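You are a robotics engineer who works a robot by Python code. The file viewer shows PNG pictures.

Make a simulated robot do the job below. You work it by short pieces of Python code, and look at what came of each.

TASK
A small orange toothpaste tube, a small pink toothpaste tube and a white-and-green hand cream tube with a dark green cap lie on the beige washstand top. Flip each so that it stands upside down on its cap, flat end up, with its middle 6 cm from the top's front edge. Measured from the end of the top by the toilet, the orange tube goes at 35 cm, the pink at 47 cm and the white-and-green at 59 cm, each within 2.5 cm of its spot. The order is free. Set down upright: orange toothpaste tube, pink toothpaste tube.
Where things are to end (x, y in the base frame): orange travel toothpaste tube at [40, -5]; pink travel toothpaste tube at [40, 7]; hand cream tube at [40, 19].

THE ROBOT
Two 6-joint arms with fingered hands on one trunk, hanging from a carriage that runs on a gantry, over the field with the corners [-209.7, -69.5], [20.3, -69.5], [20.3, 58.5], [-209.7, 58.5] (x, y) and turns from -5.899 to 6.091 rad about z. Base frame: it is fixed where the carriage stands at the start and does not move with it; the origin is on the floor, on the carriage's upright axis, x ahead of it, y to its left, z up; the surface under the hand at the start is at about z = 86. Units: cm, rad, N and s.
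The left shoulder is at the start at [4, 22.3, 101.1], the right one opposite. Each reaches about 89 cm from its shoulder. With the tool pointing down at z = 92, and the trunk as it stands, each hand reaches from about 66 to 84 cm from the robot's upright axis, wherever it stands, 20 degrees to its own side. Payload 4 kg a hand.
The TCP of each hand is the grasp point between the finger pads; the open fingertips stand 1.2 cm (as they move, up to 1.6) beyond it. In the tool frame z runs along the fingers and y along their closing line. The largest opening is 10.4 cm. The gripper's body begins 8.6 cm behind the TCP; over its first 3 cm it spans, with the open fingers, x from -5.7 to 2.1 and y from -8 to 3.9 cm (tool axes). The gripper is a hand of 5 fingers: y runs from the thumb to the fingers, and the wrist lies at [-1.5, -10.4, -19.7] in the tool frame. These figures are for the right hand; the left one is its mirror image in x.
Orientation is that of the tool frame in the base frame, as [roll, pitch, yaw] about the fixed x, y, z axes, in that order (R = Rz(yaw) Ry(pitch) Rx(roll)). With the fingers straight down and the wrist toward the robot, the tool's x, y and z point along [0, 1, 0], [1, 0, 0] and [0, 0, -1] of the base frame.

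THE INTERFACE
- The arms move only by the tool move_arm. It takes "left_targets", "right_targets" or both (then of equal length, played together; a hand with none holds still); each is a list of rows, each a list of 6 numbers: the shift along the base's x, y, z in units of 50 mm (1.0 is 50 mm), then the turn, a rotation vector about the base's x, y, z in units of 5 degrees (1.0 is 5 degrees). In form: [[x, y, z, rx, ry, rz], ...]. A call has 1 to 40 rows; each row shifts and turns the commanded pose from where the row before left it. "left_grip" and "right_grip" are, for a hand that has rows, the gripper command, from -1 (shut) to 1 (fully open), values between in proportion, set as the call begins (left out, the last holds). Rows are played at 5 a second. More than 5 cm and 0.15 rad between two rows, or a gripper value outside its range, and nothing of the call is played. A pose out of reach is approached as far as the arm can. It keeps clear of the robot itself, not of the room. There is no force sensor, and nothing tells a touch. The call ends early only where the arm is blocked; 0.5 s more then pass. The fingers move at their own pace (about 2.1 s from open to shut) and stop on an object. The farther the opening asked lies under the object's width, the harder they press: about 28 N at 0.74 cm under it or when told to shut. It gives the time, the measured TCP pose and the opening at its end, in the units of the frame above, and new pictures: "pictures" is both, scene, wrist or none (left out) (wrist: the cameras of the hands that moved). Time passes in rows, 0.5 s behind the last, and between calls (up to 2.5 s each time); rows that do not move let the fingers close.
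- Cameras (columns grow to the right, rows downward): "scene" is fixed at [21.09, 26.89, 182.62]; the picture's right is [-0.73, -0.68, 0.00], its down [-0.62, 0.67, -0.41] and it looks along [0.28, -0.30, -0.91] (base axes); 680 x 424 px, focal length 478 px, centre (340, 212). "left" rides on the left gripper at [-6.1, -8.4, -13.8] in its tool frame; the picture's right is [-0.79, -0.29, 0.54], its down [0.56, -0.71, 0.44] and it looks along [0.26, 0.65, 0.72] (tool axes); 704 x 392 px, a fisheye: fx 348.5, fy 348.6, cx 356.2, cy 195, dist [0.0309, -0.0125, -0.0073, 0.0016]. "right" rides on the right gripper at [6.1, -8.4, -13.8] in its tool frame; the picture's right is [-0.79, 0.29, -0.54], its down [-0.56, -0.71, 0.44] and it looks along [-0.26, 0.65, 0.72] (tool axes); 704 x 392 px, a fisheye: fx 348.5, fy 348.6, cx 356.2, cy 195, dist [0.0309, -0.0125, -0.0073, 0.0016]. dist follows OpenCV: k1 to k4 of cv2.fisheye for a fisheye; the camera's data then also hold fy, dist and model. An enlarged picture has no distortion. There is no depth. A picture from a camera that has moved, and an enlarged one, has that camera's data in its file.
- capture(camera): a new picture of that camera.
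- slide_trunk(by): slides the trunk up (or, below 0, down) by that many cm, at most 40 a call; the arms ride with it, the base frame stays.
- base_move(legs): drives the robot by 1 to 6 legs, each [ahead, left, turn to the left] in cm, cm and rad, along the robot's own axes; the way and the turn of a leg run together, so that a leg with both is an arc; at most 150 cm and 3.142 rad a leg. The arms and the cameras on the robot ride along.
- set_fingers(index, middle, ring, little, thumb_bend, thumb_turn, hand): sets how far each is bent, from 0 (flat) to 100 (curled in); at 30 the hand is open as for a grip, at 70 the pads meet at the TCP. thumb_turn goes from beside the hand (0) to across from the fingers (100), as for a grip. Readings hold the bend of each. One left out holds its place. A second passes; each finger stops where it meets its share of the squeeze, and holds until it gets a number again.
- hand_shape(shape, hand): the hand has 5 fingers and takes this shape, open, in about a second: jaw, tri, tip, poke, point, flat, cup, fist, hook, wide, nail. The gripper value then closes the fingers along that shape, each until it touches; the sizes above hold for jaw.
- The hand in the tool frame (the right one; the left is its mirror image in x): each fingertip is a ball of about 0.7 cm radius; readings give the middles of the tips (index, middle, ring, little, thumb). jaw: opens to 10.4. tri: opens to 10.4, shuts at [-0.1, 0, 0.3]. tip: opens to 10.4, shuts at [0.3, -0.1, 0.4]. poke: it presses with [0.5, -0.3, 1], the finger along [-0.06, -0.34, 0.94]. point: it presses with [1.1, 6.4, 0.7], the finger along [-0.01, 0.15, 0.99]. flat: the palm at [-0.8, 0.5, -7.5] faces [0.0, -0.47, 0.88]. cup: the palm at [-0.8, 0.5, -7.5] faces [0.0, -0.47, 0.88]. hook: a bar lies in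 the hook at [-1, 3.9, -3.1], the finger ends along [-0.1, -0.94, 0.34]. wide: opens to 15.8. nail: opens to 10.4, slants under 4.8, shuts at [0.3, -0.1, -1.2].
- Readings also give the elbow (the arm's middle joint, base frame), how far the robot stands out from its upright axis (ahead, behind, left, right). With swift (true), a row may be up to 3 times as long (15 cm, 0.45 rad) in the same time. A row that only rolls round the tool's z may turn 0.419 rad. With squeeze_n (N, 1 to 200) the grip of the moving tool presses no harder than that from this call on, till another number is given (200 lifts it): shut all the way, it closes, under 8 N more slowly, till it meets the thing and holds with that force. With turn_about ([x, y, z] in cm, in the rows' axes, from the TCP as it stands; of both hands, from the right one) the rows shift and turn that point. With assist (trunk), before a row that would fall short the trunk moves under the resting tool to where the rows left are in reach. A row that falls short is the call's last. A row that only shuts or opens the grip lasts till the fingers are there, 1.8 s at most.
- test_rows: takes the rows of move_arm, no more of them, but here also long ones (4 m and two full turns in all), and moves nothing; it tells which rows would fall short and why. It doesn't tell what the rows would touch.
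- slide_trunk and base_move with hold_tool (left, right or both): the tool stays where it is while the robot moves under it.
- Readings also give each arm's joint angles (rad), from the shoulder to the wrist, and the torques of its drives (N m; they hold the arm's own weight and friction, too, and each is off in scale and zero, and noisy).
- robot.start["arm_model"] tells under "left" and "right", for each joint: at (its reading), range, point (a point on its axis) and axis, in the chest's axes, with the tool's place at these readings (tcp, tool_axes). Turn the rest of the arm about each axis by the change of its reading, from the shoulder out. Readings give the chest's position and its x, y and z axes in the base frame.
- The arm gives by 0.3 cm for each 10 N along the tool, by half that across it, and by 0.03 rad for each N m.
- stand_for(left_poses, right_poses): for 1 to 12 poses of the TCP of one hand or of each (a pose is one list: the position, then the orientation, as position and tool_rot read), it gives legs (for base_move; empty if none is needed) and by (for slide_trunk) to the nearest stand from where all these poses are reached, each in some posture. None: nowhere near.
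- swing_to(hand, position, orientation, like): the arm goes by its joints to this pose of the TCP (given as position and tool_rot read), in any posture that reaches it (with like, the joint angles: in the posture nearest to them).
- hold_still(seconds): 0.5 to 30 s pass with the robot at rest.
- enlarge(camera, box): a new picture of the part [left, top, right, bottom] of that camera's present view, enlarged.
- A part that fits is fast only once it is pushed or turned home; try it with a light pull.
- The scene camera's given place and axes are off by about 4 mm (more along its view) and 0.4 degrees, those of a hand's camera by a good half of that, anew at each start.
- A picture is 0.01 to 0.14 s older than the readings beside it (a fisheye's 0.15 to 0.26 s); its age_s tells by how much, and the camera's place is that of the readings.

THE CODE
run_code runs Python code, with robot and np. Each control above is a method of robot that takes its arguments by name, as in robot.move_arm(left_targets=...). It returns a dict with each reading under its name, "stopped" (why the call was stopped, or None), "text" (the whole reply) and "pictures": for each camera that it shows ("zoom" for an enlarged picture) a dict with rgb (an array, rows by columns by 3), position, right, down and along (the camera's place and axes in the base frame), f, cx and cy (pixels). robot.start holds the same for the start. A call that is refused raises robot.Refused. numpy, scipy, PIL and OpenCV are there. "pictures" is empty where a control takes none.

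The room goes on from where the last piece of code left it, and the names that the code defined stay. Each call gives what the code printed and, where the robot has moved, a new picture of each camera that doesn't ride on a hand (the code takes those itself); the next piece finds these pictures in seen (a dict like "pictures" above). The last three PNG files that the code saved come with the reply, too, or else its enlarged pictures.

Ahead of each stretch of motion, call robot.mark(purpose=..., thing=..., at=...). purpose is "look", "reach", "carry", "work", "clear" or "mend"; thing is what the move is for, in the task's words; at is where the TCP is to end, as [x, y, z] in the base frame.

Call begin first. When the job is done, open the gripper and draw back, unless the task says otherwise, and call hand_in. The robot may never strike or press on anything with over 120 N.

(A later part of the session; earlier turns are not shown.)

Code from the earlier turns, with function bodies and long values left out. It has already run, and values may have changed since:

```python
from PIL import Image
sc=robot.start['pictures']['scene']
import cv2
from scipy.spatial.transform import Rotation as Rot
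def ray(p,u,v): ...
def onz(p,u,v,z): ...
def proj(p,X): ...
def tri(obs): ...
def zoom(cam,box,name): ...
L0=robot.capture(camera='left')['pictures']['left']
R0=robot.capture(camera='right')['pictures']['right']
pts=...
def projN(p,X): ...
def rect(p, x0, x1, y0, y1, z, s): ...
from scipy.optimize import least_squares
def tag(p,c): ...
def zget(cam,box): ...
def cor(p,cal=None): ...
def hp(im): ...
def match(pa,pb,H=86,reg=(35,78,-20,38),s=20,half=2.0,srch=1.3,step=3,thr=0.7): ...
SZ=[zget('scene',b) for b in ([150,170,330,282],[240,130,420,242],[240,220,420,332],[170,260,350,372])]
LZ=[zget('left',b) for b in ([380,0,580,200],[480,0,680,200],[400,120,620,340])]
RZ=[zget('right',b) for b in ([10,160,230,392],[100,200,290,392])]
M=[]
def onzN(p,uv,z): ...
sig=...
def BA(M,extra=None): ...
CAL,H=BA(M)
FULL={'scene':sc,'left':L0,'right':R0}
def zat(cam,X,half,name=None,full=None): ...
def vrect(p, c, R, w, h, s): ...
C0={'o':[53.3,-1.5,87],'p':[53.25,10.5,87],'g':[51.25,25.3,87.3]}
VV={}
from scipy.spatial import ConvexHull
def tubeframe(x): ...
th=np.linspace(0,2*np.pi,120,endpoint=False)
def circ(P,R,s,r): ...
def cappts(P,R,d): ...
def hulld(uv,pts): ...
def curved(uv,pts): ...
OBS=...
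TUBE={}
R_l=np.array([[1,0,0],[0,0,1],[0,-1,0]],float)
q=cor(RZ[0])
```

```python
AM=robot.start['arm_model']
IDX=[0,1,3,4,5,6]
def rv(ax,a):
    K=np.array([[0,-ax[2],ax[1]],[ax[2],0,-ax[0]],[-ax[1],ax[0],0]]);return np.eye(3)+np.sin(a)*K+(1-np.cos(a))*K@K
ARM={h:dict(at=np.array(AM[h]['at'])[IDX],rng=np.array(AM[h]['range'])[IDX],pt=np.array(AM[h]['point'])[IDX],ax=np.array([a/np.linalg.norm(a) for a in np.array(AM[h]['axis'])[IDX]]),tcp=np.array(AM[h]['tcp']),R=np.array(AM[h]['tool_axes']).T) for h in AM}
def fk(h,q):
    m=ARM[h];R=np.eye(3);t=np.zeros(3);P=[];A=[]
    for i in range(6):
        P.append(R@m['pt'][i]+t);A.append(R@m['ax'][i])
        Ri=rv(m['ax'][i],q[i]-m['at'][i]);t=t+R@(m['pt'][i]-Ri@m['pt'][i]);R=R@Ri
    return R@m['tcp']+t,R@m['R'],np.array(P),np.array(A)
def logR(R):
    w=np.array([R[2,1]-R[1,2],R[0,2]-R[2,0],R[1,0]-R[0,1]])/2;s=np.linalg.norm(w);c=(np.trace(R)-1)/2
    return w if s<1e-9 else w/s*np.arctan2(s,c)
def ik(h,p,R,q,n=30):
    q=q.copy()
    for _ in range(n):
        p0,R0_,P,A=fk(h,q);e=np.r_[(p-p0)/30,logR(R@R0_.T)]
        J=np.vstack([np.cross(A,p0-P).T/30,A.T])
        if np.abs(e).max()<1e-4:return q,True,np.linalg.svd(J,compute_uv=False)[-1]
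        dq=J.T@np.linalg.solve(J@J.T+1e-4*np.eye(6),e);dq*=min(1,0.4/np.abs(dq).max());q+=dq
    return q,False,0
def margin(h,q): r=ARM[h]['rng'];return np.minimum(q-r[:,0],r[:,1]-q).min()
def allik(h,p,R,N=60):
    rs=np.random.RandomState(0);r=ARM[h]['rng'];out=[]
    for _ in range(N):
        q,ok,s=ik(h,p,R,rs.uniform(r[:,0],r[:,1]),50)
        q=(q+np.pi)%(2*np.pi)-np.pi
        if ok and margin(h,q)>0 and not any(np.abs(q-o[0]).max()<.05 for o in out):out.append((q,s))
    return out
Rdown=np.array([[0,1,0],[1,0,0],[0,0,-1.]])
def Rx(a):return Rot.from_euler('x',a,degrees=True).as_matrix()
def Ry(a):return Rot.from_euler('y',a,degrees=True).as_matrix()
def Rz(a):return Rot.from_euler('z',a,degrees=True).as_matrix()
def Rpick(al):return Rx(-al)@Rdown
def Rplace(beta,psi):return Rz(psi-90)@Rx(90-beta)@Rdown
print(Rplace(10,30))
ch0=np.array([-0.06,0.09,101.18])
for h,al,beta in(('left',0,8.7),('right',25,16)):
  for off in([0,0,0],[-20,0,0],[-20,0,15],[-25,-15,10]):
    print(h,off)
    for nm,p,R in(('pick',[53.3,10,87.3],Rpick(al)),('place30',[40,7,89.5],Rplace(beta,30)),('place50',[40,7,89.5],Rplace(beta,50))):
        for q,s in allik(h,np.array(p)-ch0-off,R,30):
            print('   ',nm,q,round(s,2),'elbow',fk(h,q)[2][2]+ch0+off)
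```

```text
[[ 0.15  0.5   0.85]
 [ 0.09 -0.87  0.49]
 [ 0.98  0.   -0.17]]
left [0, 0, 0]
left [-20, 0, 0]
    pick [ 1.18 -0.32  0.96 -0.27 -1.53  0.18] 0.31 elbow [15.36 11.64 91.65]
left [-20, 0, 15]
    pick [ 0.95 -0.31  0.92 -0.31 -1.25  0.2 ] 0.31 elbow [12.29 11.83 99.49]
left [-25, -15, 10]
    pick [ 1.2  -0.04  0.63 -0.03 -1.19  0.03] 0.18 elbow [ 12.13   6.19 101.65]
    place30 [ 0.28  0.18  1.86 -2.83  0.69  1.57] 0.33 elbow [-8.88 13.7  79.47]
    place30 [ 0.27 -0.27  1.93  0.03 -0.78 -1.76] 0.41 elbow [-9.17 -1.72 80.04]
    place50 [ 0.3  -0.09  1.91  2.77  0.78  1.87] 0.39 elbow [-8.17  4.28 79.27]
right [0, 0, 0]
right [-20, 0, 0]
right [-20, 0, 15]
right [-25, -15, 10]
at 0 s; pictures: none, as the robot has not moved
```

```python
import itertools,time
def slerp(Ra,Rb,t):return Rot.from_rotvec(t*Rot.from_matrix(Rb@Ra.T).as_rotvec()).as_matrix()@Ra
def tochest(p,R,b):
    Rb=Rz(b[3]);return Rb.T@(np.array(p)-ch0-np.array(b[:3])),Rb.T@R
def track(h,poses,b,q):
    mm=9;ss=9;Q=[]
    for p,R in poses:
        q,ok,s=ik(h,*tochest(p,R,b),q,15)
        if not ok:return None
        mm=min(mm,margin(h,q));ss=min(ss,s);Q.append(q)
        if mm<0:return None
    return mm,ss,np.array(Q)
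PK={'o':[53.3,-2,87.3],'p':[53.3,10,87.3],'g':[51.2,24,87.6]}
PL={'o':[40.2,-4.7,89.3],'p':[40.2,7.3,89.3],'g':[40.2,19.3,90.3]}
def path(k,al,psi,n=8):
    Ra=Rpick(al);Rb=Rplace((8.7+al) if hh=='left' else al-8.7,psi);a=np.array(PK[k]);c=np.array(PL[k])
    if hh=='left':Rb=Rplace(8.7-al,psi) if False else Rplace(8.7+al,psi)
    return [(a,Ra)]+[(a+(c-a)*t+[0,0,7],slerp(Ra,Rb,t)) for t in np.linspace(0,1,n)]+[(c,Rb)]
# NOTE the direction of the flip: the cap (-y) has to go down
for nm,R_ in(('pick',Rpick(0)),('place',Rplace(8.7,30))):
    print(nm,'tube axis in tool',Rpick(0).T@TUBE['o']['R'][:,2],'-> base',R_@Rpick(0).T@TUBE['o']['R'][:,2])
print(Rplace(-8.7,30)@Rpick(0).T@TUBE['o']['R'][:,2])
```

```text
pick tube axis in tool [ 0.99 -0.    0.15] -> base [-0.    0.99 -0.15]
place tube axis in tool [ 0.99 -0.    0.15] -> base [0.26 0.15 0.95]
[-0.  0.  1.]
at 0 s; pictures: none, as the robot has not moved
```

```python
def path(k,al,psi,n=6):
    Ra=Rpick(al);Rb=Rplace(al-8.7,psi);a=np.array(PK[k]);c=np.array(PL[k])
    return [(a,Ra)]+[(a+(c-a)*t+[0,0,7],slerp(Ra,Rb,t)) for t in np.linspace(0,1,n)]+[(c,Rb)]
t0=time.time();RES=[]
seeds={'left':[np.array([1.1,-.1,.9,-.1,-1.3,.1]),ARM['left']['at'].copy(),np.array([1.1,.5,1.2,-1,-1.,1.])],'right':[np.array([1.1,-.1,.9,.1,-1.3,-.1]),np.array([.365,2.2,2.0,.95,.88,2.6])]}
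for h,al in(('left',18),('right',28)):
  ys=(-35,-25,-15,-5,5) if h=='left' else (5,15,25,35,45)
  for b in itertools.product((-25,-15,-5,5),ys,(0,10,20,30),(0,)):
    for si,sd in enumerate(seeds[h]):
        q,ok,s=ik(h,*tochest(PK['p'],Rpick(al),b),sd,25)
        if not ok or margin(h,q)<0:continue
        for psi in(20,45,70):
            r=track(h,path('p',al,psi),b,q)
            if r:RES.append((h,b,si,psi,r))
  print(h,time.time()-t0,len(RES))
for h in('left','right'):
    rr=sorted([r for r in RES if r[0]==h],key=lambda r:-min(r[4][0],r[4][1]*2))
    for r in rr[:25]:print(r[:4],round(r[4][0],2),round(r[4][1],2),r[4][2][0],r[4][2][-1],np.abs(np.diff(r[4][2],axis=0)).sum(0).max().round(2))
```

```text
left 6.258835077285767 76
right 9.309451341629028 121
('left', (-5, -35, 30, 0), 2, 70) 0.53 0.21 [ 0.4   0.56  1.3   0.9  -1.13 -0.1 ] [-0.27  0.17  1.61 -1.51 -0.58  0.31] 2.45
('left', (-5, -35, 30, 0), 0, 70) 0.53 0.21 [ 0.4   0.56  1.3   0.9  -1.13 -0.1 ] [-0.27  0.17  1.61 -1.51 -0.58  0.31] 2.45
('left', (-15, -35, 20, 0), 0, 70) 0.45 0.21 [ 0.87  0.45  0.89  0.73 -1.25 -0.2 ] [ 0.05  0.08  1.66 -1.07 -0.63 -0.32] 1.8
('left', (-15, -35, 20, 0), 2, 70) 0.45 0.21 [ 0.87  0.45  0.89  0.73 -1.25 -0.2 ] [ 0.05  0.08  1.66 -1.07 -0.63 -0.32] 1.8
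('left', (-15, -35, 10, 0), 0, 70) 0.34 0.25 [ 0.96  0.48  1.05  0.71 -1.46 -0.08] [ 0.16  0.04  1.91 -0.77 -0.85 -0.77] 1.48
('left', (-15, -35, 10, 0), 2, 70) 0.34 0.25 [ 0.96  0.48  1.05  0.71 -1.46 -0.08] [ 0.16  0.04  1.91 -0.77 -0.85 -0.77] 1.48
('left', (-15, -35, 20, 0), 0, 45) 0.47 0.17 [ 0.87  0.45  0.89  0.73 -1.25 -0.2 ] [-0.11  0.31  1.85 -0.34 -0.36 -0.82] 1.34
('left', (-15, -35, 20, 0), 2, 45) 0.47 0.17 [ 0.87  0.45  0.89  0.73 -1.25 -0.2 ] [-0.11  0.31  1.85 -0.34 -0.36 -0.82] 1.34
('left', (-5, -35, 20, 0), 2, 70) 0.33 0.22 [ 0.43  0.66  1.52  0.93 -1.31  0.09] [-0.25  0.12  1.95 -1.07 -0.66 -0.28] 2.08
('left', (-5, -35, 20, 0), 0, 70) 0.33 0.22 [ 0.43  0.66  1.52  0.93 -1.31  0.09] [-0.25  0.12  1.95 -1.07 -0.66 -0.28] 2.08
('left', (-15, -25, 20, 0), 0, 20) 0.3 0.28 [ 0.74  0.3   1.2   0.57 -1.32  0.01] [-0.15  0.34  2.07  0.65 -0.47 -1.76] 1.9
('left', (-15, -25, 20, 0), 2, 20) 0.3 0.28 [ 0.74  0.3   1.2   0.57 -1.32  0.01] [-0.15  0.34  2.07  0.65 -0.47 -1.76] 1.9
('left', (-15, -25, 30, 0), 2, 20) 0.51 0.15 [ 0.71  0.26  0.94  0.59 -1.07 -0.14] [-0.16  0.3   1.84  1.09 -0.32 -2.26] 2.35
('left', (-15, -25, 30, 0), 0, 20) 0.51 0.15 [ 0.71  0.26  0.94  0.59 -1.07 -0.14] [-0.16  0.3   1.84  1.09 -0.32 -2.26] 2.35
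('left', (-15, -35, 10, 0), 0, 45) 0.28 0.25 [ 0.96  0.48  1.05  0.71 -1.46 -0.08] [-0.02  0.4   2.11 -0.13 -0.69 -0.96] 1.3
('left', (-15, -35, 10, 0), 2, 45) 0.28 0.25 [ 0.96  0.48  1.05  0.71 -1.46 -0.08] [-0.02  0.4   2.11 -0.13 -0.69 -0.96] 1.3
('left', (-15, -25, 20, 0), 0, 45) 0.28 0.21 [ 0.74  0.3   1.2   0.57 -1.32  0.01] [-0.08 -0.09  1.93 -0.34 -0.42 -1.24] 1.69
('left', (-15, -25, 20, 0), 2, 45) 0.28 0.21 [ 0.74  0.3   1.2   0.57 -1.32  0.01] [-0.08 -0.09  1.93 -0.34 -0.42 -1.24] 1.69
('left', (5, -35, 30, 0), 0, 70) 0.27 0.18 [-0.03  0.81  1.7   1.04 -0.96  0.13] [-0.56  0.23  1.8  -1.6  -0.64  0.49] 2.8
('left', (5, -35, 30, 0), 2, 70) 0.27 0.18 [-0.03  0.81  1.7   1.04 -0.96  0.13] [-0.56  0.23  1.8  -1.6  -0.64  0.49] 2.8
('left', (-15, -35, 20, 0), 2, 20) 0.47 0.13 [ 0.87  0.45  0.89  0.73 -1.25 -0.2 ] [-0.21  0.74  1.95  0.97 -0.21 -1.72] 1.71
('left', (-15, -35, 20, 0), 0, 20) 0.47 0.13 [ 0.87  0.45  0.89  0.73 -1.25 -0.2 ] [-0.21  0.74  1.95  0.97 -0.21 -1.72] 1.71
('left', (-25, -15, 10, 0), 0, 20) 0.24 0.15 [ 1.21  0.07  0.63  0.33 -1.2   0.03] [ 0.28 -0.1   1.98  0.34 -0.87 -1.83] 1.94
('left', (-25, -15, 10, 0), 2, 20) 0.24 0.15 [ 1.21  0.07  0.63  0.33 -1.2   0.03] [ 0.28 -0.1   1.98  0.34 -0.87 -1.83] 1.94
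('left', (-15, -15, 30, 0), 2, 20) 0.24 0.22 [ 0.64  0.08  1.09  0.37 -1.09  0.02] [-0.15 -0.04  1.87  0.8  -0.42 -2.31] 2.47
('right', (-15, 45, 30, 0), 0, 70) 0.39 0.2 [ 0.64 -0.01  0.93 -0.5  -0.93  0.01] [ 0.1   0.69  1.35  1.93 -0.7  -0.  ] 2.43
('right', (-15, 45, 20, 0), 0, 20) 0.38 0.24 [ 0.69 -0.02  1.18 -0.43 -1.2  -0.15] [-0.12  0.27  1.87 -0.47 -0.59  2.13] 2.42
('right', (-15, 45, 20, 0), 0, 45) 0.38 0.24 [ 0.69 -0.02  1.18 -0.43 -1.2  -0.15] [-0.15  0.59  1.89  0.42 -0.38  1.54] 2.31
('right', (-15, 45, 20, 0), 0, 70) 0.38 0.17 [ 0.69 -0.02  1.18 -0.43 -1.2  -0.15] [ 0.01  0.87  1.67  1.8  -0.58  0.39] 2.23
('right', (-25, 45, 10, 0), 0, 20) 0.39 0.15 [ 1.2  -0.01  0.5  -0.46 -1.05 -0.06] [ 0.28  0.22  1.79 -0.26 -0.84  1.81] 2.0
('right', (-25, 45, 10, 0), 0, 45) 0.39 0.15 [ 1.2  -0.01  0.5  -0.46 -1.05 -0.06] [ 0.27  0.52  1.79  0.56 -0.72  1.37] 1.73
('right', (-25, 45, 10, 0), 0, 70) 0.39 0.15 [ 1.2  -0.01  0.5  -0.46 -1.05 -0.06] [ 0.45  0.7   1.5   1.45 -0.88  0.63] 1.91
('right', (-15, 45, 30, 0), 0, 45) 0.39 0.14 [ 0.64 -0.01  0.93 -0.5  -0.93  0.01] [-0.12  0.47  1.65  0.77 -0.24  1.04] 2.01
('right', (-15, 45, 10, 0), 0, 20) 0.27 0.26 [ 0.82 -0.02  1.3  -0.41 -1.43 -0.24] [-0.02  0.34  2.12 -0.26 -0.92  1.95] 2.3
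('right', (-25, 35, 10, 0), 0, 20) 0.23 0.14 [ 1.21 -0.17  0.47 -0.6  -1.09  0.09] [ 0.3  -0.12  1.8  -0.51 -0.84  1.7 ] 1.76
('right', (-25, 35, 10, 0), 0, 45) 0.23 0.14 [ 1.21 -0.17  0.47 -0.6  -1.09  0.09] [ 0.29  0.2   1.89  0.28 -0.87  1.32] 1.59
('right', (-25, 35, 10, 0), 0, 70) 0.23 0.14 [ 1.21 -0.17  0.47 -0.6  -1.09  0.09] [ 0.4   0.47  1.72  1.09 -0.92  0.85] 1.69
('right', (-15, 45, 10, 0), 0, 70) 0.27 0.1 [ 0.82 -0.02  1.3  -0.41 -1.43 -0.24] [-0.02  1.11  1.88  1.74 -0.47  0.73] 2.24
('right', (-5, 45, 20, 0), 0, 20) 0.2 0.15 [ 0.41 -0.03  1.67 -0.42 -1.39 -0.24] [-0.47  0.43  2.07 -0.7  -0.58  2.52] 2.91
('right', (-25, 45, 0, 0), 0, 20) 0.34 0.1 [ 1.35 -0.01  0.53 -0.43 -1.2  -0.14] [ 0.45  0.24  1.92 -0.16 -1.13  1.7 ] 1.87
('right', (-25, 45, 0, 0), 0, 45) 0.34 0.1 [ 1.35 -0.01  0.53 -0.43 -1.2  -0.14] [ 0.41  0.6   1.9   0.58 -0.94  1.48] 1.72
('right', (-25, 45, 0, 0), 0, 70) 0.34 0.1 [ 1.35 -0.01  0.53 -0.43 -1.2  -0.14] [ 0.56  0.76  1.62  1.38 -0.99  0.86] 1.8
('right', (-15, 45, 10, 0), 0, 45) 0.33 0.1 [ 0.82 -0.02  1.3  -0.41 -1.43 -0.24] [-0.15  0.82  2.07  0.32 -0.52  1.88] 2.78
('right', (-15, 35, 30, 0), 0, 20) 0.19 0.11 [ 0.64 -0.19  0.89 -0.72 -0.96  0.14] [-0.12  0.    1.53 -1.22 -0.33  2.66] 2.81
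('right', (-15, 35, 30, 0), 0, 45) 0.19 0.22 [ 0.64 -0.19  0.89 -0.72 -0.96  0.14] [-0.12  0.17  1.74  0.42 -0.33  1.11] 1.62
('right', (-15, 35, 30, 0), 0, 70) 0.19 0.2 [ 0.64 -0.19  0.89 -0.72 -0.96  0.14] [ 0.02  0.48  1.61  1.48 -0.61  0.3 ] 2.2
('right', (-25, 35, 0, 0), 0, 20) 0.23 0.1 [ 1.35 -0.17  0.49 -0.55 -1.24  0.  ] [ 0.48 -0.14  1.93 -0.46 -1.12  1.55] 1.77
('right', (-25, 35, 0, 0), 0, 45) 0.23 0.1 [ 1.35 -0.17  0.49 -0.55 -1.24  0.  ] [ 0.46  0.22  2.    0.28 -1.14  1.38] 1.84
('right', (-25, 35, 0, 0), 0, 70) 0.23 0.1 [ 1.35 -0.17  0.49 -0.55 -1.24  0.  ] [ 0.54  0.51  1.82  1.03 -1.08  1.05] 1.65
('right', (-15, 45, 0, 0), 0, 20) 0.19 0.21 [ 1.   -0.02  1.31 -0.4  -1.6  -0.32] [ 0.19  0.42  2.28 -0.11 -1.26  1.86] 2.25
at 0 s; pictures: none, as the robot has not moved
```

```python
t1=zget('scene',[150,300,340,424]);Image.fromarray(t1['rgb']).save('t1.png')
t2=zget('left',[200,120,420,340]);Image.fromarray(t2['rgb']).save('t2.png')
t3=zget('right',[0,100,200,392]);Image.fromarray(t3['rgb']).save('t3.png')
```

```text
at 0 s; pictures: t1.png, t2.png, t3.png
```

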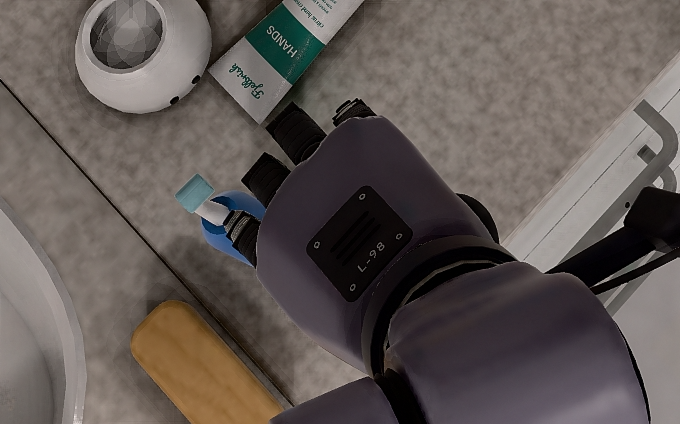

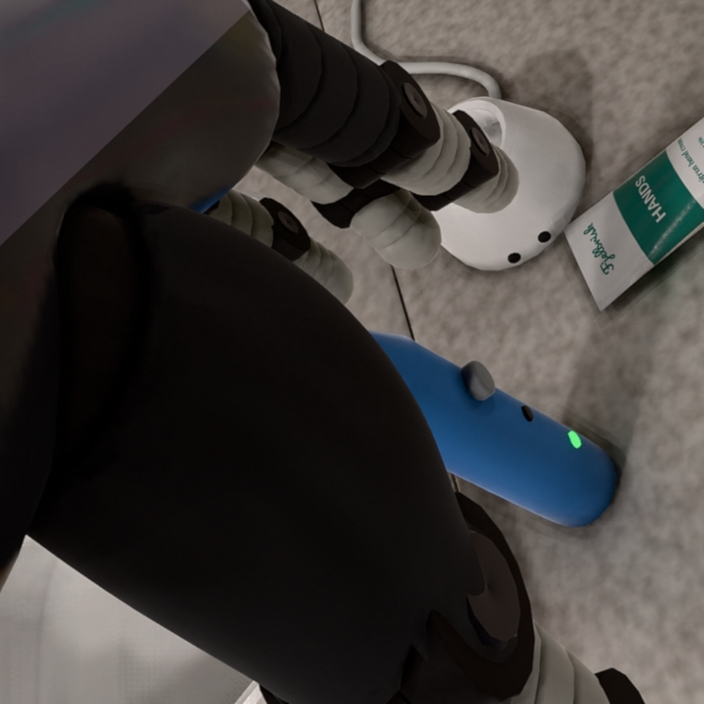

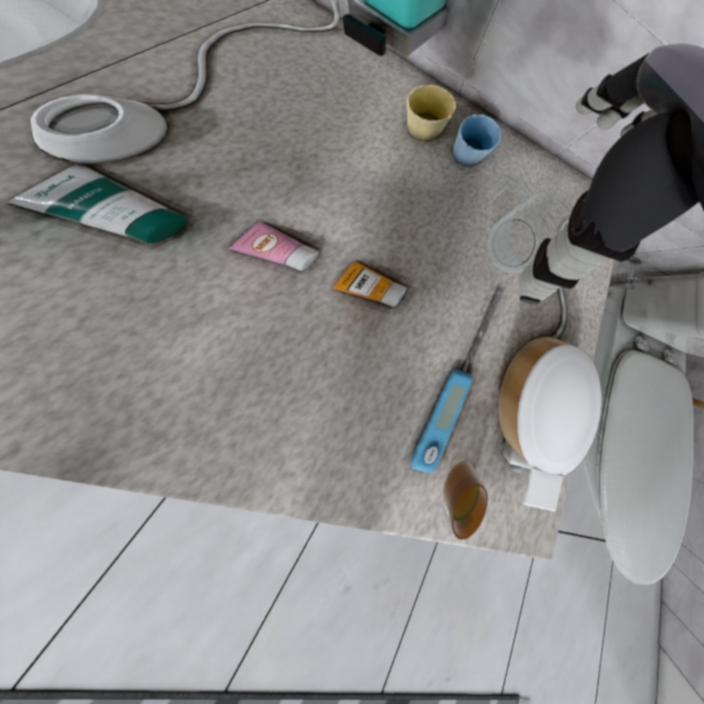

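```python
a,b_,c=cor(t1),cor(t2),cor(t3)
print('brush base edge',[onz(b_,u,v,86.4) for u,v in[(618,475),(580,527),(608,510)]])
for z in(98,100,102,104,106,108):
    print(z,'scene top of body',onz(a,228,216,z),'head',onz(a,194,193,z),'left top',onz(b_,208,203,z))
print('holder',tri([(a,197,79),(b_,544,237)]),tri([(a,175,100),(b_,514,258)]),tri([(a,129,28),(c,80,114)]))
print('holder rim',[onz(a,u,v,87.3) for u,v in[(210,35),(143,112),(77,50)]])
print('bottle',onz(c,465,478,86),'diffuser',onz(c,505,410,87),[onz(c,558,408,z) for z in(96,100,104)])
print('toilet',[onz(c,u,v,43) for u,v in[(645,583),(603,500),(655,352)]])
# hand/wrist size from the scene picture
for nm,uv,z in(('flange',[(375,375),(500,250)],121),('wrist',[(395,370),(540,265),(640,400)],125),('cam',[(625,215),(650,185),(678,225),(655,250)],119)):
    print(nm,[onz(a,u,v,z) for u,v in uv])
```

```text
brush base edge [array([42.55, 33.04, 86.4 ]), array([41.59, 35.11, 86.4 ]), array([41.6 , 33.88, 86.4 ])]
98 scene top of body [43.3 34.6 98. ] head [45.36 35.03 98.  ] left top [54.38 39.74 98.  ]
100 scene top of body [ 42.76  34.42 100.  ] head [ 44.78  34.84 100.  ] left top [ 51.61  37.97 100.  ]
102 scene top of body [ 42.22  34.24 102.  ] head [ 44.19  34.65 102.  ] left top [ 48.84  36.21 102.  ]
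104 scene top of body [ 41.69  34.06 104.  ] head [ 43.61  34.46 104.  ] left top [ 46.07  34.45 104.  ]
106 scene top of body [ 41.15  33.88 106.  ] head [ 43.02  34.27 106.  ] left top [ 43.3   32.69 106.  ]
108 scene top of body [ 40.62  33.7  108.  ] head [ 42.44  34.08 108.  ] left top [ 40.53  30.93 108.  ]
holder (array([53.38, 31.87, 86.82]), [np.float64(0.033450029003621644), np.float64(0.033450029003634446)]) (array([53.42, 33.51, 86.75]), [np.float64(0.017527502030339676), np.float64(0.017527502030354306)]) (array([57.13, 32.45, 90.79]), [np.float64(0.11860207174140339), np.float64(0.11860207174137208)])
holder rim [array([54.63, 29.65, 87.3 ]), array([54.05, 35.14, 87.3 ]), array([59.6 , 35.48, 87.3 ])]
bottle [ 39.21 -24.45  86.  ] diffuser [ 46.07 -26.26  87.  ] [array([ 48.95, -29.12,  96.  ]), array([ 49.37, -26.59, 100.  ]), array([ 49.79, -24.07, 104.  ])]
toilet [array([  17.94, -101.83,   43.  ]), array([ 29.46, -83.78,  43.  ]), array([ 65.65, -97.85,  43.  ])]
flange [array([ 29.4 ,  32.52, 121.  ]), array([ 29.18,  26.68, 121.  ])]
wrist [array([ 28.48,  31.61, 125.  ]), array([ 27.32,  26.13, 125.  ]), array([ 22.08,  26.86, 125.  ])]
cam [array([ 26.95,  22.65, 119.  ]), array([ 27.  ,  21.24, 119.  ]), array([ 25.27,  21.57, 119.  ]), array([ 25.29,  22.79, 119.  ])]
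at 0 s; pictures: none, as the robot has not moved
```

```python
PK={'o':[53.3,-2.2,87.2],'p':[53.3,9.8,87.2],'g':[51.2,23.1,87.5]}
PL={'o':[40.2,-4.7,89.1],'p':[40.2,7.3,89.1],'g':[40.2,19.3,89.5]}
AL={'o':15,'p':15,'g':9}
TI={'o':8.7,'p':8.6,'g':6.9}
def path(k,psi,n=6):
    al=AL[k];Ra=Rpick(al);Rb=Rplace(al-TI[k],psi);a=np.array(PK[k]);c=np.array(PL[k])
    return [(a,Ra)]+[(a+(c-a)*t+[0,0,8],slerp(Ra,Rb,t)) for t in np.linspace(0,1,n)]+[(c,Rb)]
t0=time.time();RES=[]
for b in itertools.product((-24,-20,-16,-12),(-40,-34,-28,-22),(6,12,18),(-15,0,15)):
    tot=[];det=[]
    for k in 'opg':
        q,ok,s=ik('left',*tochest(PK[k],Rpick(AL[k]),b),seeds['left'][0],25)
        if not ok or margin('left',q)<0.1:break
        best=None
        for psi in(20,35,50):
            r=track('left',path(k,psi),b,q)
            if r:
                sc_=min(r[0],r[1]*1.5)
                if best is None or sc_>best[0]:best=(sc_,psi,r)
        if best is None:break
        tot.append(best[0]);det.append(best)
    else:RES.append((min(tot),b,det))
print(time.time()-t0,len(RES))
RES.sort(key=lambda r:-r[0])
for r in RES[:14]:
    print(round(r[0],2),r[1],[(d[1],round(d[2][0],2),round(d[2][1],2)) for d in r[2]])
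for r in RES[:3]:
    print(r[1])
    for d in r[2]:print('   ',d[2][2][0],d[2][2][-1],'elbow',Rz(r[1][3])@fk('left',d[2][2][0])[2][2]+ch0+r[1][:3],Rz(r[1][3])@fk('left',d[2][2][-1])[2][2]+ch0+r[1][:3])
```

```text
11.486843824386597 13
0.27 (-24, -22, 18, -15) [(20, np.float64(0.37), np.float64(0.35)), (50, np.float64(0.56), np.float64(0.2)), (50, np.float64(0.63), np.float64(0.18))]
0.23 (-20, -22, 18, -15) [(20, np.float64(0.24), np.float64(0.33)), (50, np.float64(0.43), np.float64(0.2)), (50, np.float64(0.5), np.float64(0.15))]
0.22 (-24, -22, 12, -15) [(20, np.float64(0.27), np.float64(0.33)), (50, np.float64(0.44), np.float64(0.26)), (50, np.float64(0.52), np.float64(0.15))]
0.16 (-16, -28, 12, 0) [(20, np.float64(0.16), np.float64(0.29)), (50, np.float64(0.33), np.float64(0.28)), (50, np.float64(0.46), np.float64(0.16))]
0.15 (-12, -34, 18, 0) [(35, np.float64(0.18), np.float64(0.32)), (50, np.float64(0.36), np.float64(0.13)), (50, np.float64(0.56), np.float64(0.1))]
0.12 (-12, -28, 18, 0) [(20, np.float64(0.12), np.float64(0.29)), (20, np.float64(0.25), np.float64(0.2)), (35, np.float64(0.47), np.float64(0.09))]
0.1 (-16, -28, 6, 0) [(20, np.float64(0.1), np.float64(0.26)), (50, np.float64(0.26), np.float64(0.31)), (50, np.float64(0.36), np.float64(0.21))]
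0.1 (-16, -28, 18, 0) [(20, np.float64(0.21), np.float64(0.34)), (35, np.float64(0.34), np.float64(0.31)), (50, np.float64(0.57), np.float64(0.07))]
0.08 (-16, -34, 12, 0) [(35, np.float64(0.21), np.float64(0.33)), (50, np.float64(0.36), np.float64(0.25)), (50, np.float64(0.42), np.float64(0.05))]
0.07 (-24, -22, 6, -15) [(35, np.float64(0.22), np.float64(0.35)), (50, np.float64(0.33), np.float64(0.27)), (50, np.float64(0.42), np.float64(0.05))]
0.06 (-20, -28, 12, 0) [(20, np.float64(0.23), np.float64(0.33)), (20, np.float64(0.36), np.float64(0.22)), (20, np.float64(0.36), np.float64(0.04))]
0.03 (-12, -28, 12, 0) [(20, np.float64(0.03), np.float64(0.24)), (50, np.float64(0.2), np.float64(0.29)), (50, np.float64(0.35), np.float64(0.12))]
0.0 (-20, -22, 18, 0) [(20, np.float64(0.0), np.float64(0.33)), (20, np.float64(0.39), np.float64(0.26)), (35, np.float64(0.54), np.float64(0.18))]
(-24, -22, 18, -15)
    [ 0.76  0.3   1.19  0.35 -1.29  0.24] [-0.04  0.08  1.97  0.1  -0.45 -1.51] elbow [12.23  1.85 97.43] [-12.23   1.02  84.79]
    [ 0.77  0.53  1.07  0.6  -1.24  0.09] [-0.01  0.21  1.73 -0.95 -0.57 -0.36] elbow [12.2   9.33 99.96] [-10.04   4.95  85.5 ]
    [ 0.8   0.72  0.91  0.73 -1.2  -0.13] [-0.16  0.65  1.63 -1.07 -0.53  0.21] elbow [ 11.48  15.07 103.32] [-10.46  19.17  91.71]
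(-20, -22, 18, -15)
    [ 0.62  0.32  1.43  0.37 -1.37  0.31] [-0.16  0.05  2.09  0.08 -0.45 -1.53] elbow [13.13  3.48 94.38] [-12.22   0.86  84.75]
    [ 0.59  0.59  1.34  0.66 -1.29  0.22] [-0.13  0.21  1.85 -0.97 -0.59 -0.35] elbow [12.29 12.42 97.13] [-9.84  5.72 85.38]
    [ 0.55  0.83  1.22  0.85 -1.22  0.04] [-0.32  0.72  1.74 -1.09 -0.62  0.3 ] elbow [ 10.33  19.27 100.86] [-9.54 21.84 93.64]
(-24, -22, 12, -15)
    [ 0.83  0.31  1.26  0.35 -1.42  0.26] [ 0.02  0.1   2.11  0.08 -0.64 -1.47] elbow [13.66  1.88 93.33] [-10.09   1.    78.99]
    [ 0.84  0.55  1.15  0.6  -1.37  0.14] [ 0.05  0.2   1.9  -0.71 -0.71 -0.65] elbow [13.24  9.73 95.73] [-8.21  4.16 79.65]
    [ 0.86  0.75  0.99  0.72 -1.33 -0.08] [-0.17  0.74  1.8  -0.79 -0.64 -0.03] elbow [12.05 15.68 99.01] [-9.62 21.28 87.57]
at 0 s; pictures: none, as the robot has not moved
```

```python
t0=time.time();RES=[]
for b in itertools.product((-34,-30,-26,-22),(-26,-21,-16,-11),(8,14,20),(-35,-25,-15,-7)):
    tot=[];det=[]
    for k in 'ogp':
        q,ok,s=ik('left',*tochest(PK[k],Rpick(AL[k]),b),seeds['left'][0],25)
        if not ok or margin('left',q)<0.25:break
        best=None
        for psi in(15,30,45):
            r=track('left',path(k,psi,8),b,q)
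            if r:
                sc_=min(r[0],r[1]*1.5)
                if best is None or sc_>best[0]:best=(sc_,psi,r)
        if best is None or best[0]<.15:break
        tot.append(best[0]);det.append(best)
    else:RES.append((min(tot),b,det))
print(time.time()-t0,len(RES))
RES.sort(key=lambda r:-r[0])
for r in RES[:14]:
    print(round(r[0],2),r[1],[(d[1],round(float(d[2][0]),2),round(float(d[2][1]),2)) for d in r[2]])
for r in RES[:4]:
    print(r[1])
    for d in r[2]:print('   ',d[2][2][0],d[2][2][-1],'elbow',Rz(r[1][3])@fk('left',d[2][2][0])[2][2]+ch0+r[1][:3],Rz(r[1][3])@fk('left',d[2][2][-1])[2][2]+ch0+r[1][:3])
```

```text
13.963152408599854 24
0.32 (-30, -11, 14, -25) [(15, 0.45, 0.31), (45, 0.58, 0.22), (45, 0.52, 0.25)]
0.32 (-26, -11, 20, -25) [(15, 0.41, 0.23), (45, 0.56, 0.23), (45, 0.55, 0.21)]
0.3 (-30, -11, 20, -25) [(15, 0.47, 0.21), (45, 0.69, 0.2), (45, 0.59, 0.21)]
0.3 (-26, -16, 8, -15) [(15, 0.3, 0.33), (45, 0.43, 0.22), (45, 0.39, 0.28)]
0.25 (-26, -16, 14, -15) [(15, 0.31, 0.33), (45, 0.55, 0.17), (30, 0.4, 0.28)]
0.23 (-22, -16, 14, -15) [(15, 0.23, 0.34), (45, 0.42, 0.18), (45, 0.36, 0.21)]
0.23 (-22, -16, 20, -15) [(15, 0.25, 0.34), (45, 0.54, 0.15), (15, 0.37, 0.24)]
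0.23 (-22, -21, 20, -15) [(15, 0.33, 0.32), (45, 0.59, 0.16), (45, 0.51, 0.15)]
0.23 (-26, -21, 14, -15) [(15, 0.35, 0.32), (45, 0.6, 0.15), (45, 0.51, 0.22)]
0.22 (-30, -16, 20, -25) [(45, 0.38, 0.21), (45, 0.72, 0.15), (45, 0.68, 0.21)]
0.22 (-30, -11, 8, -25) [(15, 0.38, 0.3), (45, 0.46, 0.15), (45, 0.41, 0.26)]
0.21 (-22, -21, 8, -7) [(15, 0.21, 0.32), (45, 0.42, 0.22), (45, 0.32, 0.29)]
0.21 (-26, -11, 14, -25) [(15, 0.32, 0.37), (45, 0.44, 0.14), (45, 0.43, 0.25)]
0.2 (-22, -21, 14, -7) [(15, 0.22, 0.35), (45, 0.52, 0.13), (30, 0.35, 0.3)]
(-30, -11, 14, -25)
    [ 0.89  0.31  1.05  0.25 -1.27  0.36] [ 0.1   0.09  1.91 -0.06 -0.54 -1.36] elbow [12.32  5.67 97.03] [-9.88  7.6  81.37]
    [ 0.74  0.78  1.07  0.68 -1.26  0.12] [-0.13  0.65  1.74 -0.87 -0.68 -0.02] elbow [10.19 21.74 99.23] [-8.66 26.82 87.7 ]
    [ 0.83  0.55  1.07  0.5  -1.27  0.25] [ 0.1   0.2   1.75 -0.87 -0.71 -0.49] elbow [12.08 13.92 97.64] [-8.39 10.96 81.89]
(-26, -11, 20, -25)
    [ 0.68  0.31  1.24  0.26 -1.24  0.42] [-0.05  0.02  1.88 -0.14 -0.36 -1.35] elbow [12.28  7.41 97.64] [-11.37   7.76  86.67]
    [ 0.44  0.85  1.27  0.77 -1.14  0.26] [-0.26  0.61  1.69 -1.14 -0.65  0.25] elbow [  9.12  25.77 101.83] [-8.61 27.22 93.08]
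    [ 0.59  0.58  1.27  0.55 -1.21  0.35] [-0.05  0.18  1.71 -1.12 -0.62 -0.2 ] elbow [11.67 16.79 98.82] [-9.26 12.52 87.19]
(-30, -11, 20, -25)
    [ 0.84  0.3   0.95  0.25 -1.13  0.34] [ 0.06  0.08  1.76 -0.12 -0.34 -1.32] elbow [ 11.36   5.62 101.56] [-11.43   7.89  87.09]
    [ 0.69  0.74  0.97  0.68 -1.13  0.07] [-0.13  0.59  1.56 -1.14 -0.58  0.23] elbow [  9.6   20.91 103.61] [-9.62 25.17 92.36]
    [ 0.78  0.52  0.97  0.51 -1.13  0.21] [ 0.06  0.21  1.58 -1.11 -0.59 -0.18] elbow [ 11.25  13.46 102.18] [-9.59 11.94 87.71]
(-26, -16, 8, -15)
    [ 0.98  0.18  1.14  0.22 -1.44  0.28] [ 0.18 -0.05  2.11  0.15 -0.81 -1.67] elbow [13.93  2.79 92.77] [-8.17  0.51 75.88]
    [ 0.95  0.63  1.05  0.58 -1.42  0.  ] [-0.    0.55  1.92 -0.54 -0.66 -0.51] elbow [12.38 17.99 95.6 ] [-8.84 21.29 79.9 ]
    [ 0.96  0.42  1.11  0.45 -1.43  0.18] [ 0.19  0.02  1.94 -0.59 -0.76 -0.99] elbow [13.83 10.9  93.74] [-7.25  2.88 75.92]
at 0 s; pictures: none, as the robot has not moved
```

```python
B=(-29,-12,15,-24)
for k,psi in(('o',20),('p',40),('g',45)):
    q,ok,s=ik('left',*tochest(PK[k],Rpick(AL[k]),B),seeds['left'][0],25)
    r=track('left',path(k,psi,12),B,q);print(k,r[0],r[1],r[2][0],r[2][-1])
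q0=ARM['left']['at']
q1,ok,s=ik('left',*tochest([53.3,-0.5,98],Rpick(14),B),seeds['left'][0],25);print(q1)
for t in np.linspace(0,1,11):
    p,R,P,A=fk('left',q0+(q1-q0)*t);W=lambda x:Rz(B[3])@x+ch0+B[:3]
    print(round(t,1),W(p),'z',Rz(B[3])@R[:,2],'wrist',W(P[4]),'elbow',W(P[2]))
```

```text
o 0.40657221575114877 0.26955617351835987 [ 0.85  0.31  1.1   0.26 -1.28  0.36] [ 0.09  0.02  1.88 -0.24 -0.5  -1.26]
p 0.5260932389151878 0.22038709149884755 [ 0.79  0.55  1.1   0.52 -1.27  0.25] [ 0.03  0.24  1.79 -0.78 -0.62 -0.52]
g 0.5694880401728064 0.2099195497713603 [ 0.71  0.78  1.09  0.7  -1.25  0.12] [-0.16  0.65  1.73 -0.91 -0.66  0.03]
[ 1.01  0.35  1.16  0.26 -1.5   0.34]
0.0 [ 14.46  -0.51 119.42] z [ 0.  0. -1.] wrist [  5.52   5.11 139.14] elbow [-13.12  29.96 141.65]
0.1 [ 17.75  -6.08 129.15] z [ 0.03 -0.63 -0.78] wrist [  7.55   9.41 141.66] elbow [-10.64  34.23 136.45]
0.2 [ 20.8   -5.26 141.6 ] z [ 0.03 -0.98 -0.2 ] wrist [  9.98  14.28 142.91] elbow [ -7.66  36.99 130.64]
0.3 [ 24.39   2.51 152.28] z [ 0.04 -0.88  0.47] wrist [ 12.99  19.17 142.64] elbow [ -4.27  38.09 124.61]
0.4 [ 29.36  14.86 157.14] z [ 0.12 -0.4   0.91] wrist [ 16.67  23.42 140.82] elbow [ -0.6   37.49 118.71]
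0.5 [ 36.01  27.38 154.21] z [0.26 0.23 0.94] wrist [ 21.05  26.34 137.61] elbow [  3.16  35.22 113.31]
0.6 [ 43.71  35.47 144.29] z [0.45 0.7  0.55] wrist [ 25.98  27.31 133.37] elbow [  6.78  31.4  108.7 ]
0.7 [ 50.94  36.12 130.36] z [ 0.58  0.82 -0.04] wrist [ 31.14  25.85 128.61] elbow [ 10.01  26.25 105.12]
0.8 [ 55.82  28.86 116.18] z [ 0.56  0.58 -0.6 ] wrist [ 36.08  21.7  123.9 ] elbow [ 12.61  20.04 102.7 ]
0.9 [ 56.82  15.58 104.85] z [ 0.35  0.15 -0.93] wrist [ 40.2   14.89 119.8 ] elbow [ 14.32  13.09 101.52]
1.0 [53.3 -0.5 98. ] z [ 0.   -0.24 -0.97] wrist [ 42.85   5.73 116.77] elbow [ 14.93   5.77 101.52]
at 0 s; pictures: none, as the robot has not moved
```

```python
def show(r):
    for k in('stopped','t','left_position','left_tool_rot','left_finger_gap','left_shape','left_bend','left_fingertips','left_joint angles','left_joint torques','robot x, y, heading','chest position'):
        print(k,r.get(k))
robot.mark(purpose='reach',thing='orange toothpaste tube',at=[53.3,-2.2,87.5])
r=robot.slide_trunk(by=15);print(r['stopped'],r['left_position'])
tt=np.radians(-24);Vm=np.array([[np.sin(tt),-(1-np.cos(tt))],[1-np.cos(tt),np.sin(tt)]])/tt
leg=np.linalg.solve(Vm,[-29,-12]);print(leg)
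r=robot.base_move(legs=[[float(leg[0]),float(leg[1]),float(tt)]]);print(r['text'])
```

```text
None [35.21, 28.11, 119.32]
[-26.06 -17.9 ]
t: 4.5
left_position: [14.8, -0.65, 119.27]
left_tool_rot: [-3.141, 0.001, 1.147]
left_finger_gap: 10.38
left_shape: jaw
left_bend: [30.0, 30.0, 30.0, 30.0, 30.0, 98.0]
left_fingertips: [[-1.06, 5.8, 0.25], [0.98, 5.86, 0.43], [3.12, 5.87, 0.03], [5.49, 5.5, -1.77], [0.04, -5.83, 0.15]]
left_joint angles: [0.365, 2.433, 0.0, 2.162, -0.946, 0.881, -2.651]
left_joint torques: [3.93, 8.25, -0.03, -6.38, 0.65, -0.63, 0.07]
left_elbow: [-12.84, 29.56, 141.51]
right_position: [24.36, -44.58, 140.25]
right_tool_rot: [3.138, -0.003, 1.149]
right_finger_gap: 10.38
right_shape: jaw
right_bend: [30.0, 30.0, 30.0, 30.0, 30.0, 98.0]
right_fingertips: [[1.13, 5.81, 0.34], [-1.03, 5.98, 0.47], [-3.11, 5.83, -0.04], [-5.45, 5.48, -1.83], [0.01, -5.86, 0.21]]
right_joint angles: [2.232, -0.293, 0.0, 0.183, 0.005, -1.766, 0.295]
right_joint torques: [16.77, 3.17, 0.56, 5.68, -0.79, 0.65, 0.0]
right_elbow: [-8.12, -34.92, 138.49]
trunk travel left (down, up): [-49.3, 30.7]
robot x, y, heading: [-28.87, -12.28, -0.425]
stands out: [69.4, 9.5, 52.5, 29.2]
chest position: [-28.72, -11.98, 115.91]
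chest axes: [[0.9121, -0.4099, 0.0001], [0.4099, 0.9121, 0.0001], [-0.0001, -0.0001, 1.0]]
at 4 s; pictures: scene
```

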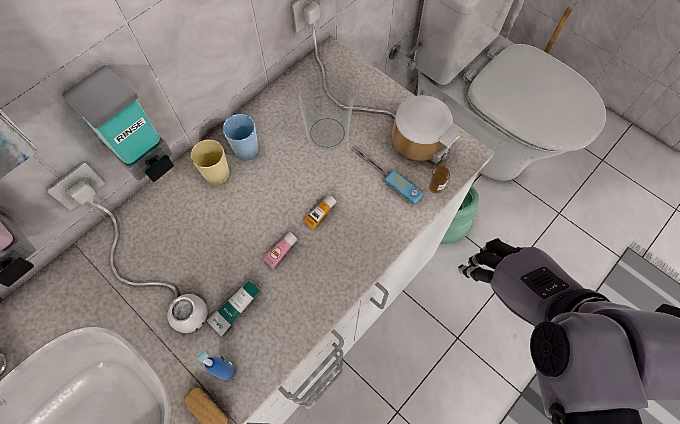

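```python
B=(-28.72+0.06,-11.98-0.09,115.91-101.18,np.degrees(np.arctan2(0.4099,0.9121))*-1)
LA=zget('left',[300,0,704,392])
r=robot.hand_shape(shape='tri',hand='left');print(r['left_bend'],r['left_fingertips'])
def rpy(R):return [float(a) for a in Rot.from_matrix(R).as_euler('xyz')]
def q7(q):return [float(a) for a in np.insert(q,2,0)]
p1=[44,0,108];q1,ok,s=ik('left',*tochest(p1,Rpick(14),B),seeds['left'][0],25);print(q1,ok)
try:
    r=robot.swing_to(hand='left',position=p1,orientation=rpy(Rpick(14)),like=q7(q1));show(r)
except robot.Refused as e:print('refused',e)
```

```text
[30.0, 30.0, 93.0, 93.0, 30.0, 98.0] [[-1.06, 5.8, 0.25], [0.98, 5.86, 0.43], [2.63, -0.75, -5.18], [4.23, -1.02, -5.74], [0.04, -5.83, 0.15]]
[ 0.98  0.4   1.66  0.34 -1.95  0.49] True
stopped None
t 7.6
left_position [43.98, 0.0, 107.98]
left_tool_rot [-3.136, 0.246, 1.569]
left_finger_gap 10.38
left_shape tri
left_bend [30.0, 30.0, 95.0, 96.0, 30.0, 98.0]
left_fingertips [[-1.06, 5.8, 0.25], [0.98, 5.86, 0.43], [2.6, -0.67, -5.51], [4.25, -0.98, -6.25], [-0.04, -5.93, 0.18]]
left_joint angles [-0.532, 2.457, 0.0, 1.435, -0.654, 0.466, -2.724]
left_joint torques [15.72, 10.72, 0.18, -5.48, 0.85, -0.88, 0.12]
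robot x, y, heading [-29.04, -12.03, -0.427]
chest position [-28.91, -12.07, 115.95]
at 8 s; pictures: scene, 037_zoom.png
```

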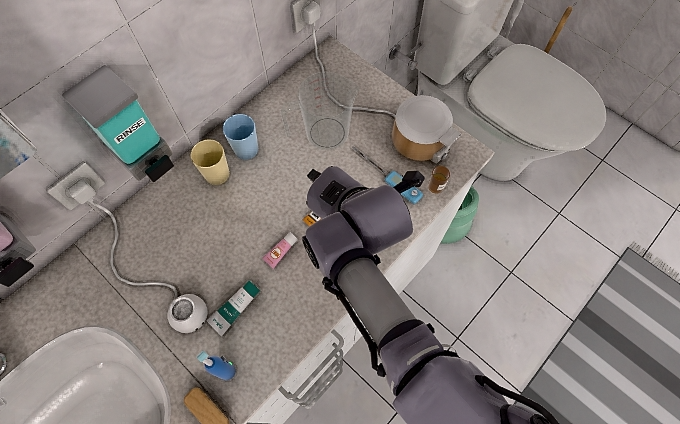

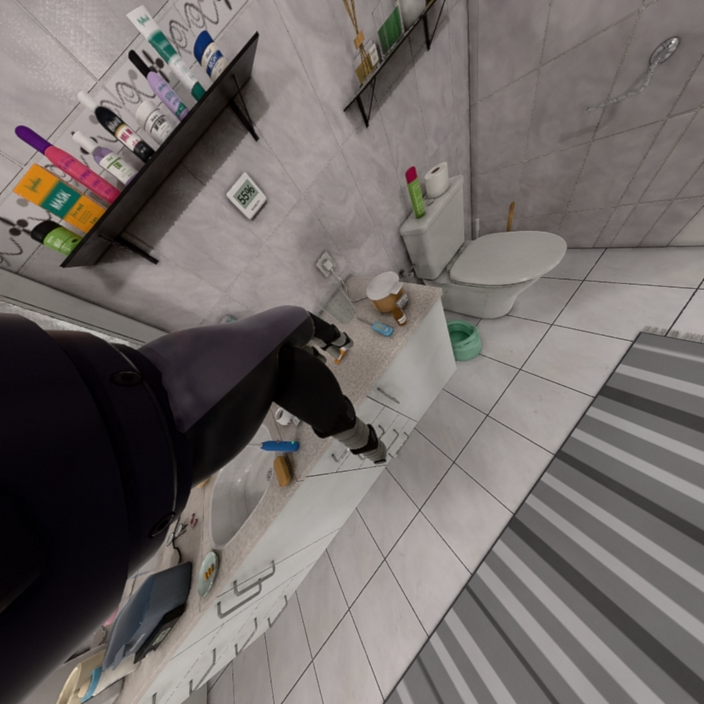

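```python
B=(-28.85+0.06,-12.05-0.09,115.93-101.18,-24.3)
Wd=lambda x:(Rz(B[3])@np.array(x).T).T+ch0+B[:3]
def fkw(q):
    p,R,P,A=fk('left',q);return Wd(p),Rz(B[3])@R,Wd(P)
qA=np.array(r['left_joint angles'])[IDX];print(fkw(qA)[0])
for nm,p,R in(('pre',[53.3,-.5,98],Rpick(14)),('pick o',PK['o'],Rpick(14)),('place o',PL['o'],Rplace(6,20)),('pick g',PK['g'],Rpick(9)),('place g',PL['g'],Rplace(2,40))):
    for q,s in allik('left',*tochest(p,R,B),80):print(nm,q,round(s,2))
def seg(qa,qb,n=13):
    T=np.array([fkw(qa+(qb-qa)*t)[0] for t in np.linspace(0,1,n)])
    d=T[-1]-T[0];t=np.clip((T-T[0])@d/(d@d),0,1)
    return T,np.linalg.norm(T-T[0]-t[:,None]*d,axis=1).max(),np.linalg.norm(np.diff(T,axis=0),axis=1).sum(),min(T[0,2],T[-1,2])-T[:,2].min()
qB,ok,s=ik('left',*tochest([53.3,-.5,98],Rpick(14),B),seeds['left'][0],25)
T,dv,ln,sk=seg(qA,qB);print(T,dv,ln,sk)
```

```text
[ 44.04  -0.14 107.96]
pre [ 1.    0.36  1.18  0.27 -1.52  0.35] 0.33
pre [ 1.02  0.58  1.01 -2.66  1.41 -2.95] 0.33
pick o [ 0.85  0.31  1.12  0.25 -1.3   0.36] 0.33
pick o [ 0.86  0.53  0.95 -2.65  1.19 -2.96] 0.31
place o [ 0.08  0.03  1.89 -0.25 -0.5  -1.25] 0.27
pick g [ 0.69  0.8   1.11  0.71 -1.25  0.13] 0.23
pick g [ 0.74  0.94  0.76 -2.21  1.11  2.94] 0.23
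pick g [-1.13  2.15  1.02  0.3   0.34  2.33] 0.16
place g [-0.24  0.77  1.75 -0.94 -0.6   0.18] 0.19
[[ 44.04  -0.14 107.96]
 [ 48.48   2.7  116.73]
 [ 51.42   8.73 125.43]
 [ 52.56  17.53 132.11]
 [ 52.21  27.78 135.13]
 [ 51.11  37.54 133.65]
 [ 50.17  44.73 127.99]
 [ 50.09  47.7  119.51]
 [ 51.08  45.59 110.21]
 [ 52.76  38.51 102.2 ]
 [ 54.33  27.43  97.1 ]
 [ 54.8   13.86  95.72]
 [ 53.3   -0.5   98.  ]] 49.58584615428643 132.10535056184767 2.2792840685464597
at 8 s; pictures: none, as the robot has not moved
```

```python
from scipy.optimize import minimize
pC=[52,0,100]
qC,ok,s=ik('left',*tochest(pC,Rpick(14),B),seeds['left'][0],25);print(qC)
rng=ARM['left']['rng']
def cost(x,verbose=False):
    Q=[qA]+list(x.reshape(-1,6))+[qC];c=0
    for qa,qb in zip(Q[:-1],Q[1:]):
        T,dv,ln,sk=seg(qa,qb,9)
        c+=ln+8*np.abs(qb-qa).max()+3*np.linalg.norm(qb-qa)+3*max(0,dv-11)**2+5*max(0,sk-1)**2+np.sum(np.maximum(0,T[:,0]-58)**2)+np.sum(np.maximum(0,T[:,1]-18)**2)+np.sum(np.maximum(0,-14-T[:,1])**2)
        if verbose:print(qb,'dev',round(dv,1),'len',round(ln,1),'sink',round(sk,1));print(T.T)
    for q in Q[1:-1]:
        c+=500*max(0,.3-margin('left',q))**2+2000*max(0,.35-abs(q[4]))**2+2000*max(0,.35-abs(q[1]-np.pi/2))**2+max(0,108-fkw(q)[0][2])**2
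    return c
t0=time.time();best=[]
for x0 in([0.9,0.7,1.2,0.2,-0.5,0.2],[0.5,1.1,1.5,-0.3,-0.5,-0.5],[0.,2.0,1.5,0.3,-0.5,-1.]):
    s=minimize(cost,np.array(x0),method='Nelder-Mead',options=dict(maxfev=900));best.append(s);print(s.fun,s.x,time.time()-t0)
s=min(best,key=lambda s:s.fun);cost(s.x,True);qV=s.x
print(fkw(qV))
for q,s_ in allik('left',*fk('left',qV)[:2],60):print(q,s_)
```

```text
[ 0.99  0.38  1.27  0.29 -1.59  0.37]
76.91583936295021 [ 0.11  0.43  2.22 -0.14 -0.49 -0.74] 6.230605602264404
76.59835925241573 [ 0.13  0.33  2.21 -0.31 -0.55 -0.67] 15.572181224822998
81.78065818399253 [-0.    0.73  2.24  0.01 -0.44 -0.76] 24.22235894203186
[ 0.13  0.33  2.21 -0.31 -0.55 -0.67] dev 6.0 len 14.6 sink 0.0
[[ 44.04  43.85  43.63  43.33  42.83  42.06  40.97  39.53  37.63]
 [ -0.14   1.51   2.68   3.83   4.97   5.7    5.45   3.75   0.53]
 [107.96 108.16 109.02 110.1  110.88 110.99 110.47 109.78 109.65]]
[ 0.99  0.38  1.27  0.29 -1.59  0.37] dev 1.9 len 20.6 sink 1.1
[[ 37.63  42.05  45.7   48.55  50.63  51.96  52.59  52.59  52.  ]
 [  0.53   1.1    1.57   1.87   1.95   1.78   1.38   0.76  -0.  ]
 [109.65 106.78 104.23 102.08 100.43  99.35  98.89  99.1  100.  ]]
(array([ 37.63,   0.53, 109.65]), array([[-0.16,  0.25,  0.96],
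       [ 0.39, -0.87,  0.29],
       [ 0.91,  0.42,  0.04]]), array([[-18.93,   0.19, 115.93],
       [-16.03,   6.63, 115.93],
       [ -4.75,  13.92,  84.1 ],
       [  3.17,   9.08,  88.65],
       [ 15.94,   4.43, 105.84],
       [ 20.96,   2.84, 107.4 ]]))
[-0.77  2.19  2.14 -0.7  -1.48  1.4 ] 0.24197316608224187
[ 0.13  0.33  2.21 -0.31 -0.55 -0.67] 0.18780970378805179
at 8 s; pictures: none, as the robot has not moved
```

```python
pV,RV,_=fkw(qV)
robot.mark(purpose='reach',thing='orange toothpaste tube',at=[53.3,-2.2,87.5])
try:
    r=robot.swing_to(hand='left',position=[float(a) for a in pV],orientation=rpy(RV),like=q7(qV));show(r)
except robot.Refused as e:print('refused',e)
```

```text
refused it found no way there; nothing moved
at 8 s; pictures: scene
```

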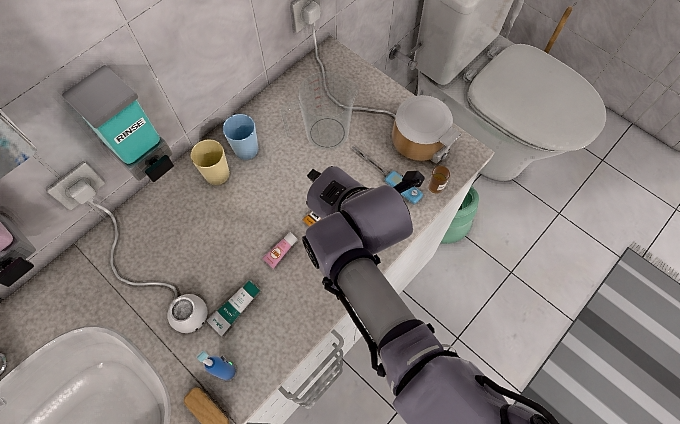

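```python
pcur=np.array([44,0,108.]);Rcur=Rpick(14)
def row(pa,Ra,pb,Rb):return [float(a) for a in np.r_[(np.array(pb)-pa)/5,np.degrees(Rot.from_matrix(Rb@Ra.T).as_rotvec())/5]]
for nm,p,R in(('via',pV,RV),('pre',pC,Rpick(14)),('pick',PK['o'],Rpick(14)),('place',PL['o'],Rplace(6,20)),('place p',PL['p'],Rplace(6,40)),('pick g',PK['g'],Rpick(9))):
    try:
        t=robot.test_rows(left_targets=[row(pcur,Rcur,p,R)]);print(nm,t['text'],'\n')
    except robot.Refused as e:print(nm,'refused',e)
poses=[[*map(float,PK[k]),*rpy(Rpick(AL[k]))] for k in 'opg']+[[*map(float,PL[k]),*rpy(Rplace(AL[k]-TI[k],ps))] for k,ps in zip('opg',(20,40,45))]
print(robot.stand_for(left_poses=poses)['text'])
```

```text
via left hand would fall short: row 1 (row 1: joint 2 at its end (1 is at the shoulder); short by 5.4 cm and 1.606 rad; another posture of the arm reaches the last pose; with assist the robot looks for a place from which the rows are in reach)
left fingertips at the last pose, as now bent (base frame): [[39.5, -4.9, 111.1], [39.3, -4.1, 113.1], [31.8, 0.5, 111.5], [30.8, 1.2, 112.8], [36.3, 5.8, 107.1]] 

pre left hand would fall short: row 1 (row 1: joint 6 at its end (1 is at the shoulder); short by 2.1 cm and 0.017 rad; another posture of the arm reaches the last pose; with assist the robot looks for a place from which the rows are in reach)
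left fingertips at the last pose, as now bent (base frame): [[57.8, -1.1, 100.0], [57.9, 0.9, 99.4], [51.3, 3.9, 104.7], [51.0, 5.6, 105.0], [46.0, 0.0, 99.8]] 

pick left hand would fall short: row 1 (row 1: joint 2, 6 at its end (1 is at the shoulder); short by 9.3 cm and 0.017 rad; another posture of the arm reaches the last pose; with assist the robot looks for a place from which the rows are in reach)
left fingertips at the last pose, as now bent (base frame): [[59.1, -3.3, 87.2], [59.2, -1.3, 86.6], [52.6, 1.7, 91.9], [52.3, 3.4, 92.2], [47.3, -2.2, 87.0]] 

place left hand would fall short: row 1 (row 1: joint 2 at its end (1 is at the shoulder); short by 16.6 cm and 1.676 rad; another posture of the arm reaches the last pose; with assist the robot looks for a place from which the rows are in reach)
left fingertips at the last pose, as now bent (base frame): [[42.4, -10.1, 88.0], [42.7, -10.1, 90.1], [35.1, -5.8, 92.3], [34.5, -5.7, 93.9], [38.3, 1.0, 89.1]] 

place p left hand would fall short: row 1 (row 1: joint 2 at its end (1 is at the shoulder); short by 16.3 cm and 1.484 rad; another posture of the arm reaches the last pose; with assist the robot looks for a place from which the rows are in reach)
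left fingertips at the last pose, as now bent (base frame): [[44.1, 3.0, 88.0], [44.4, 3.1, 90.1], [35.8, 4.5, 92.3], [35.2, 4.4, 93.9], [36.5, 12.0, 89.1]] 

pick g left hand would fall short: row 1 (row 1: joint 6 at its end (1 is at the shoulder); short by 16.0 cm and 0.052 rad; another posture of the arm reaches the last pose; with assist the robot looks for a place from which the rows are in reach)
left fingertips at the last pose, as now bent (base frame): [[57.0, 22.0, 87.4], [57.1, 24.0, 86.9], [50.5, 26.5, 92.5], [50.2, 28.2, 93.0], [45.2, 23.1, 87.3]] 

legs: [[7.5, 7.5, 0.0]]
by: 10.0
at 8 s; pictures: scene
```

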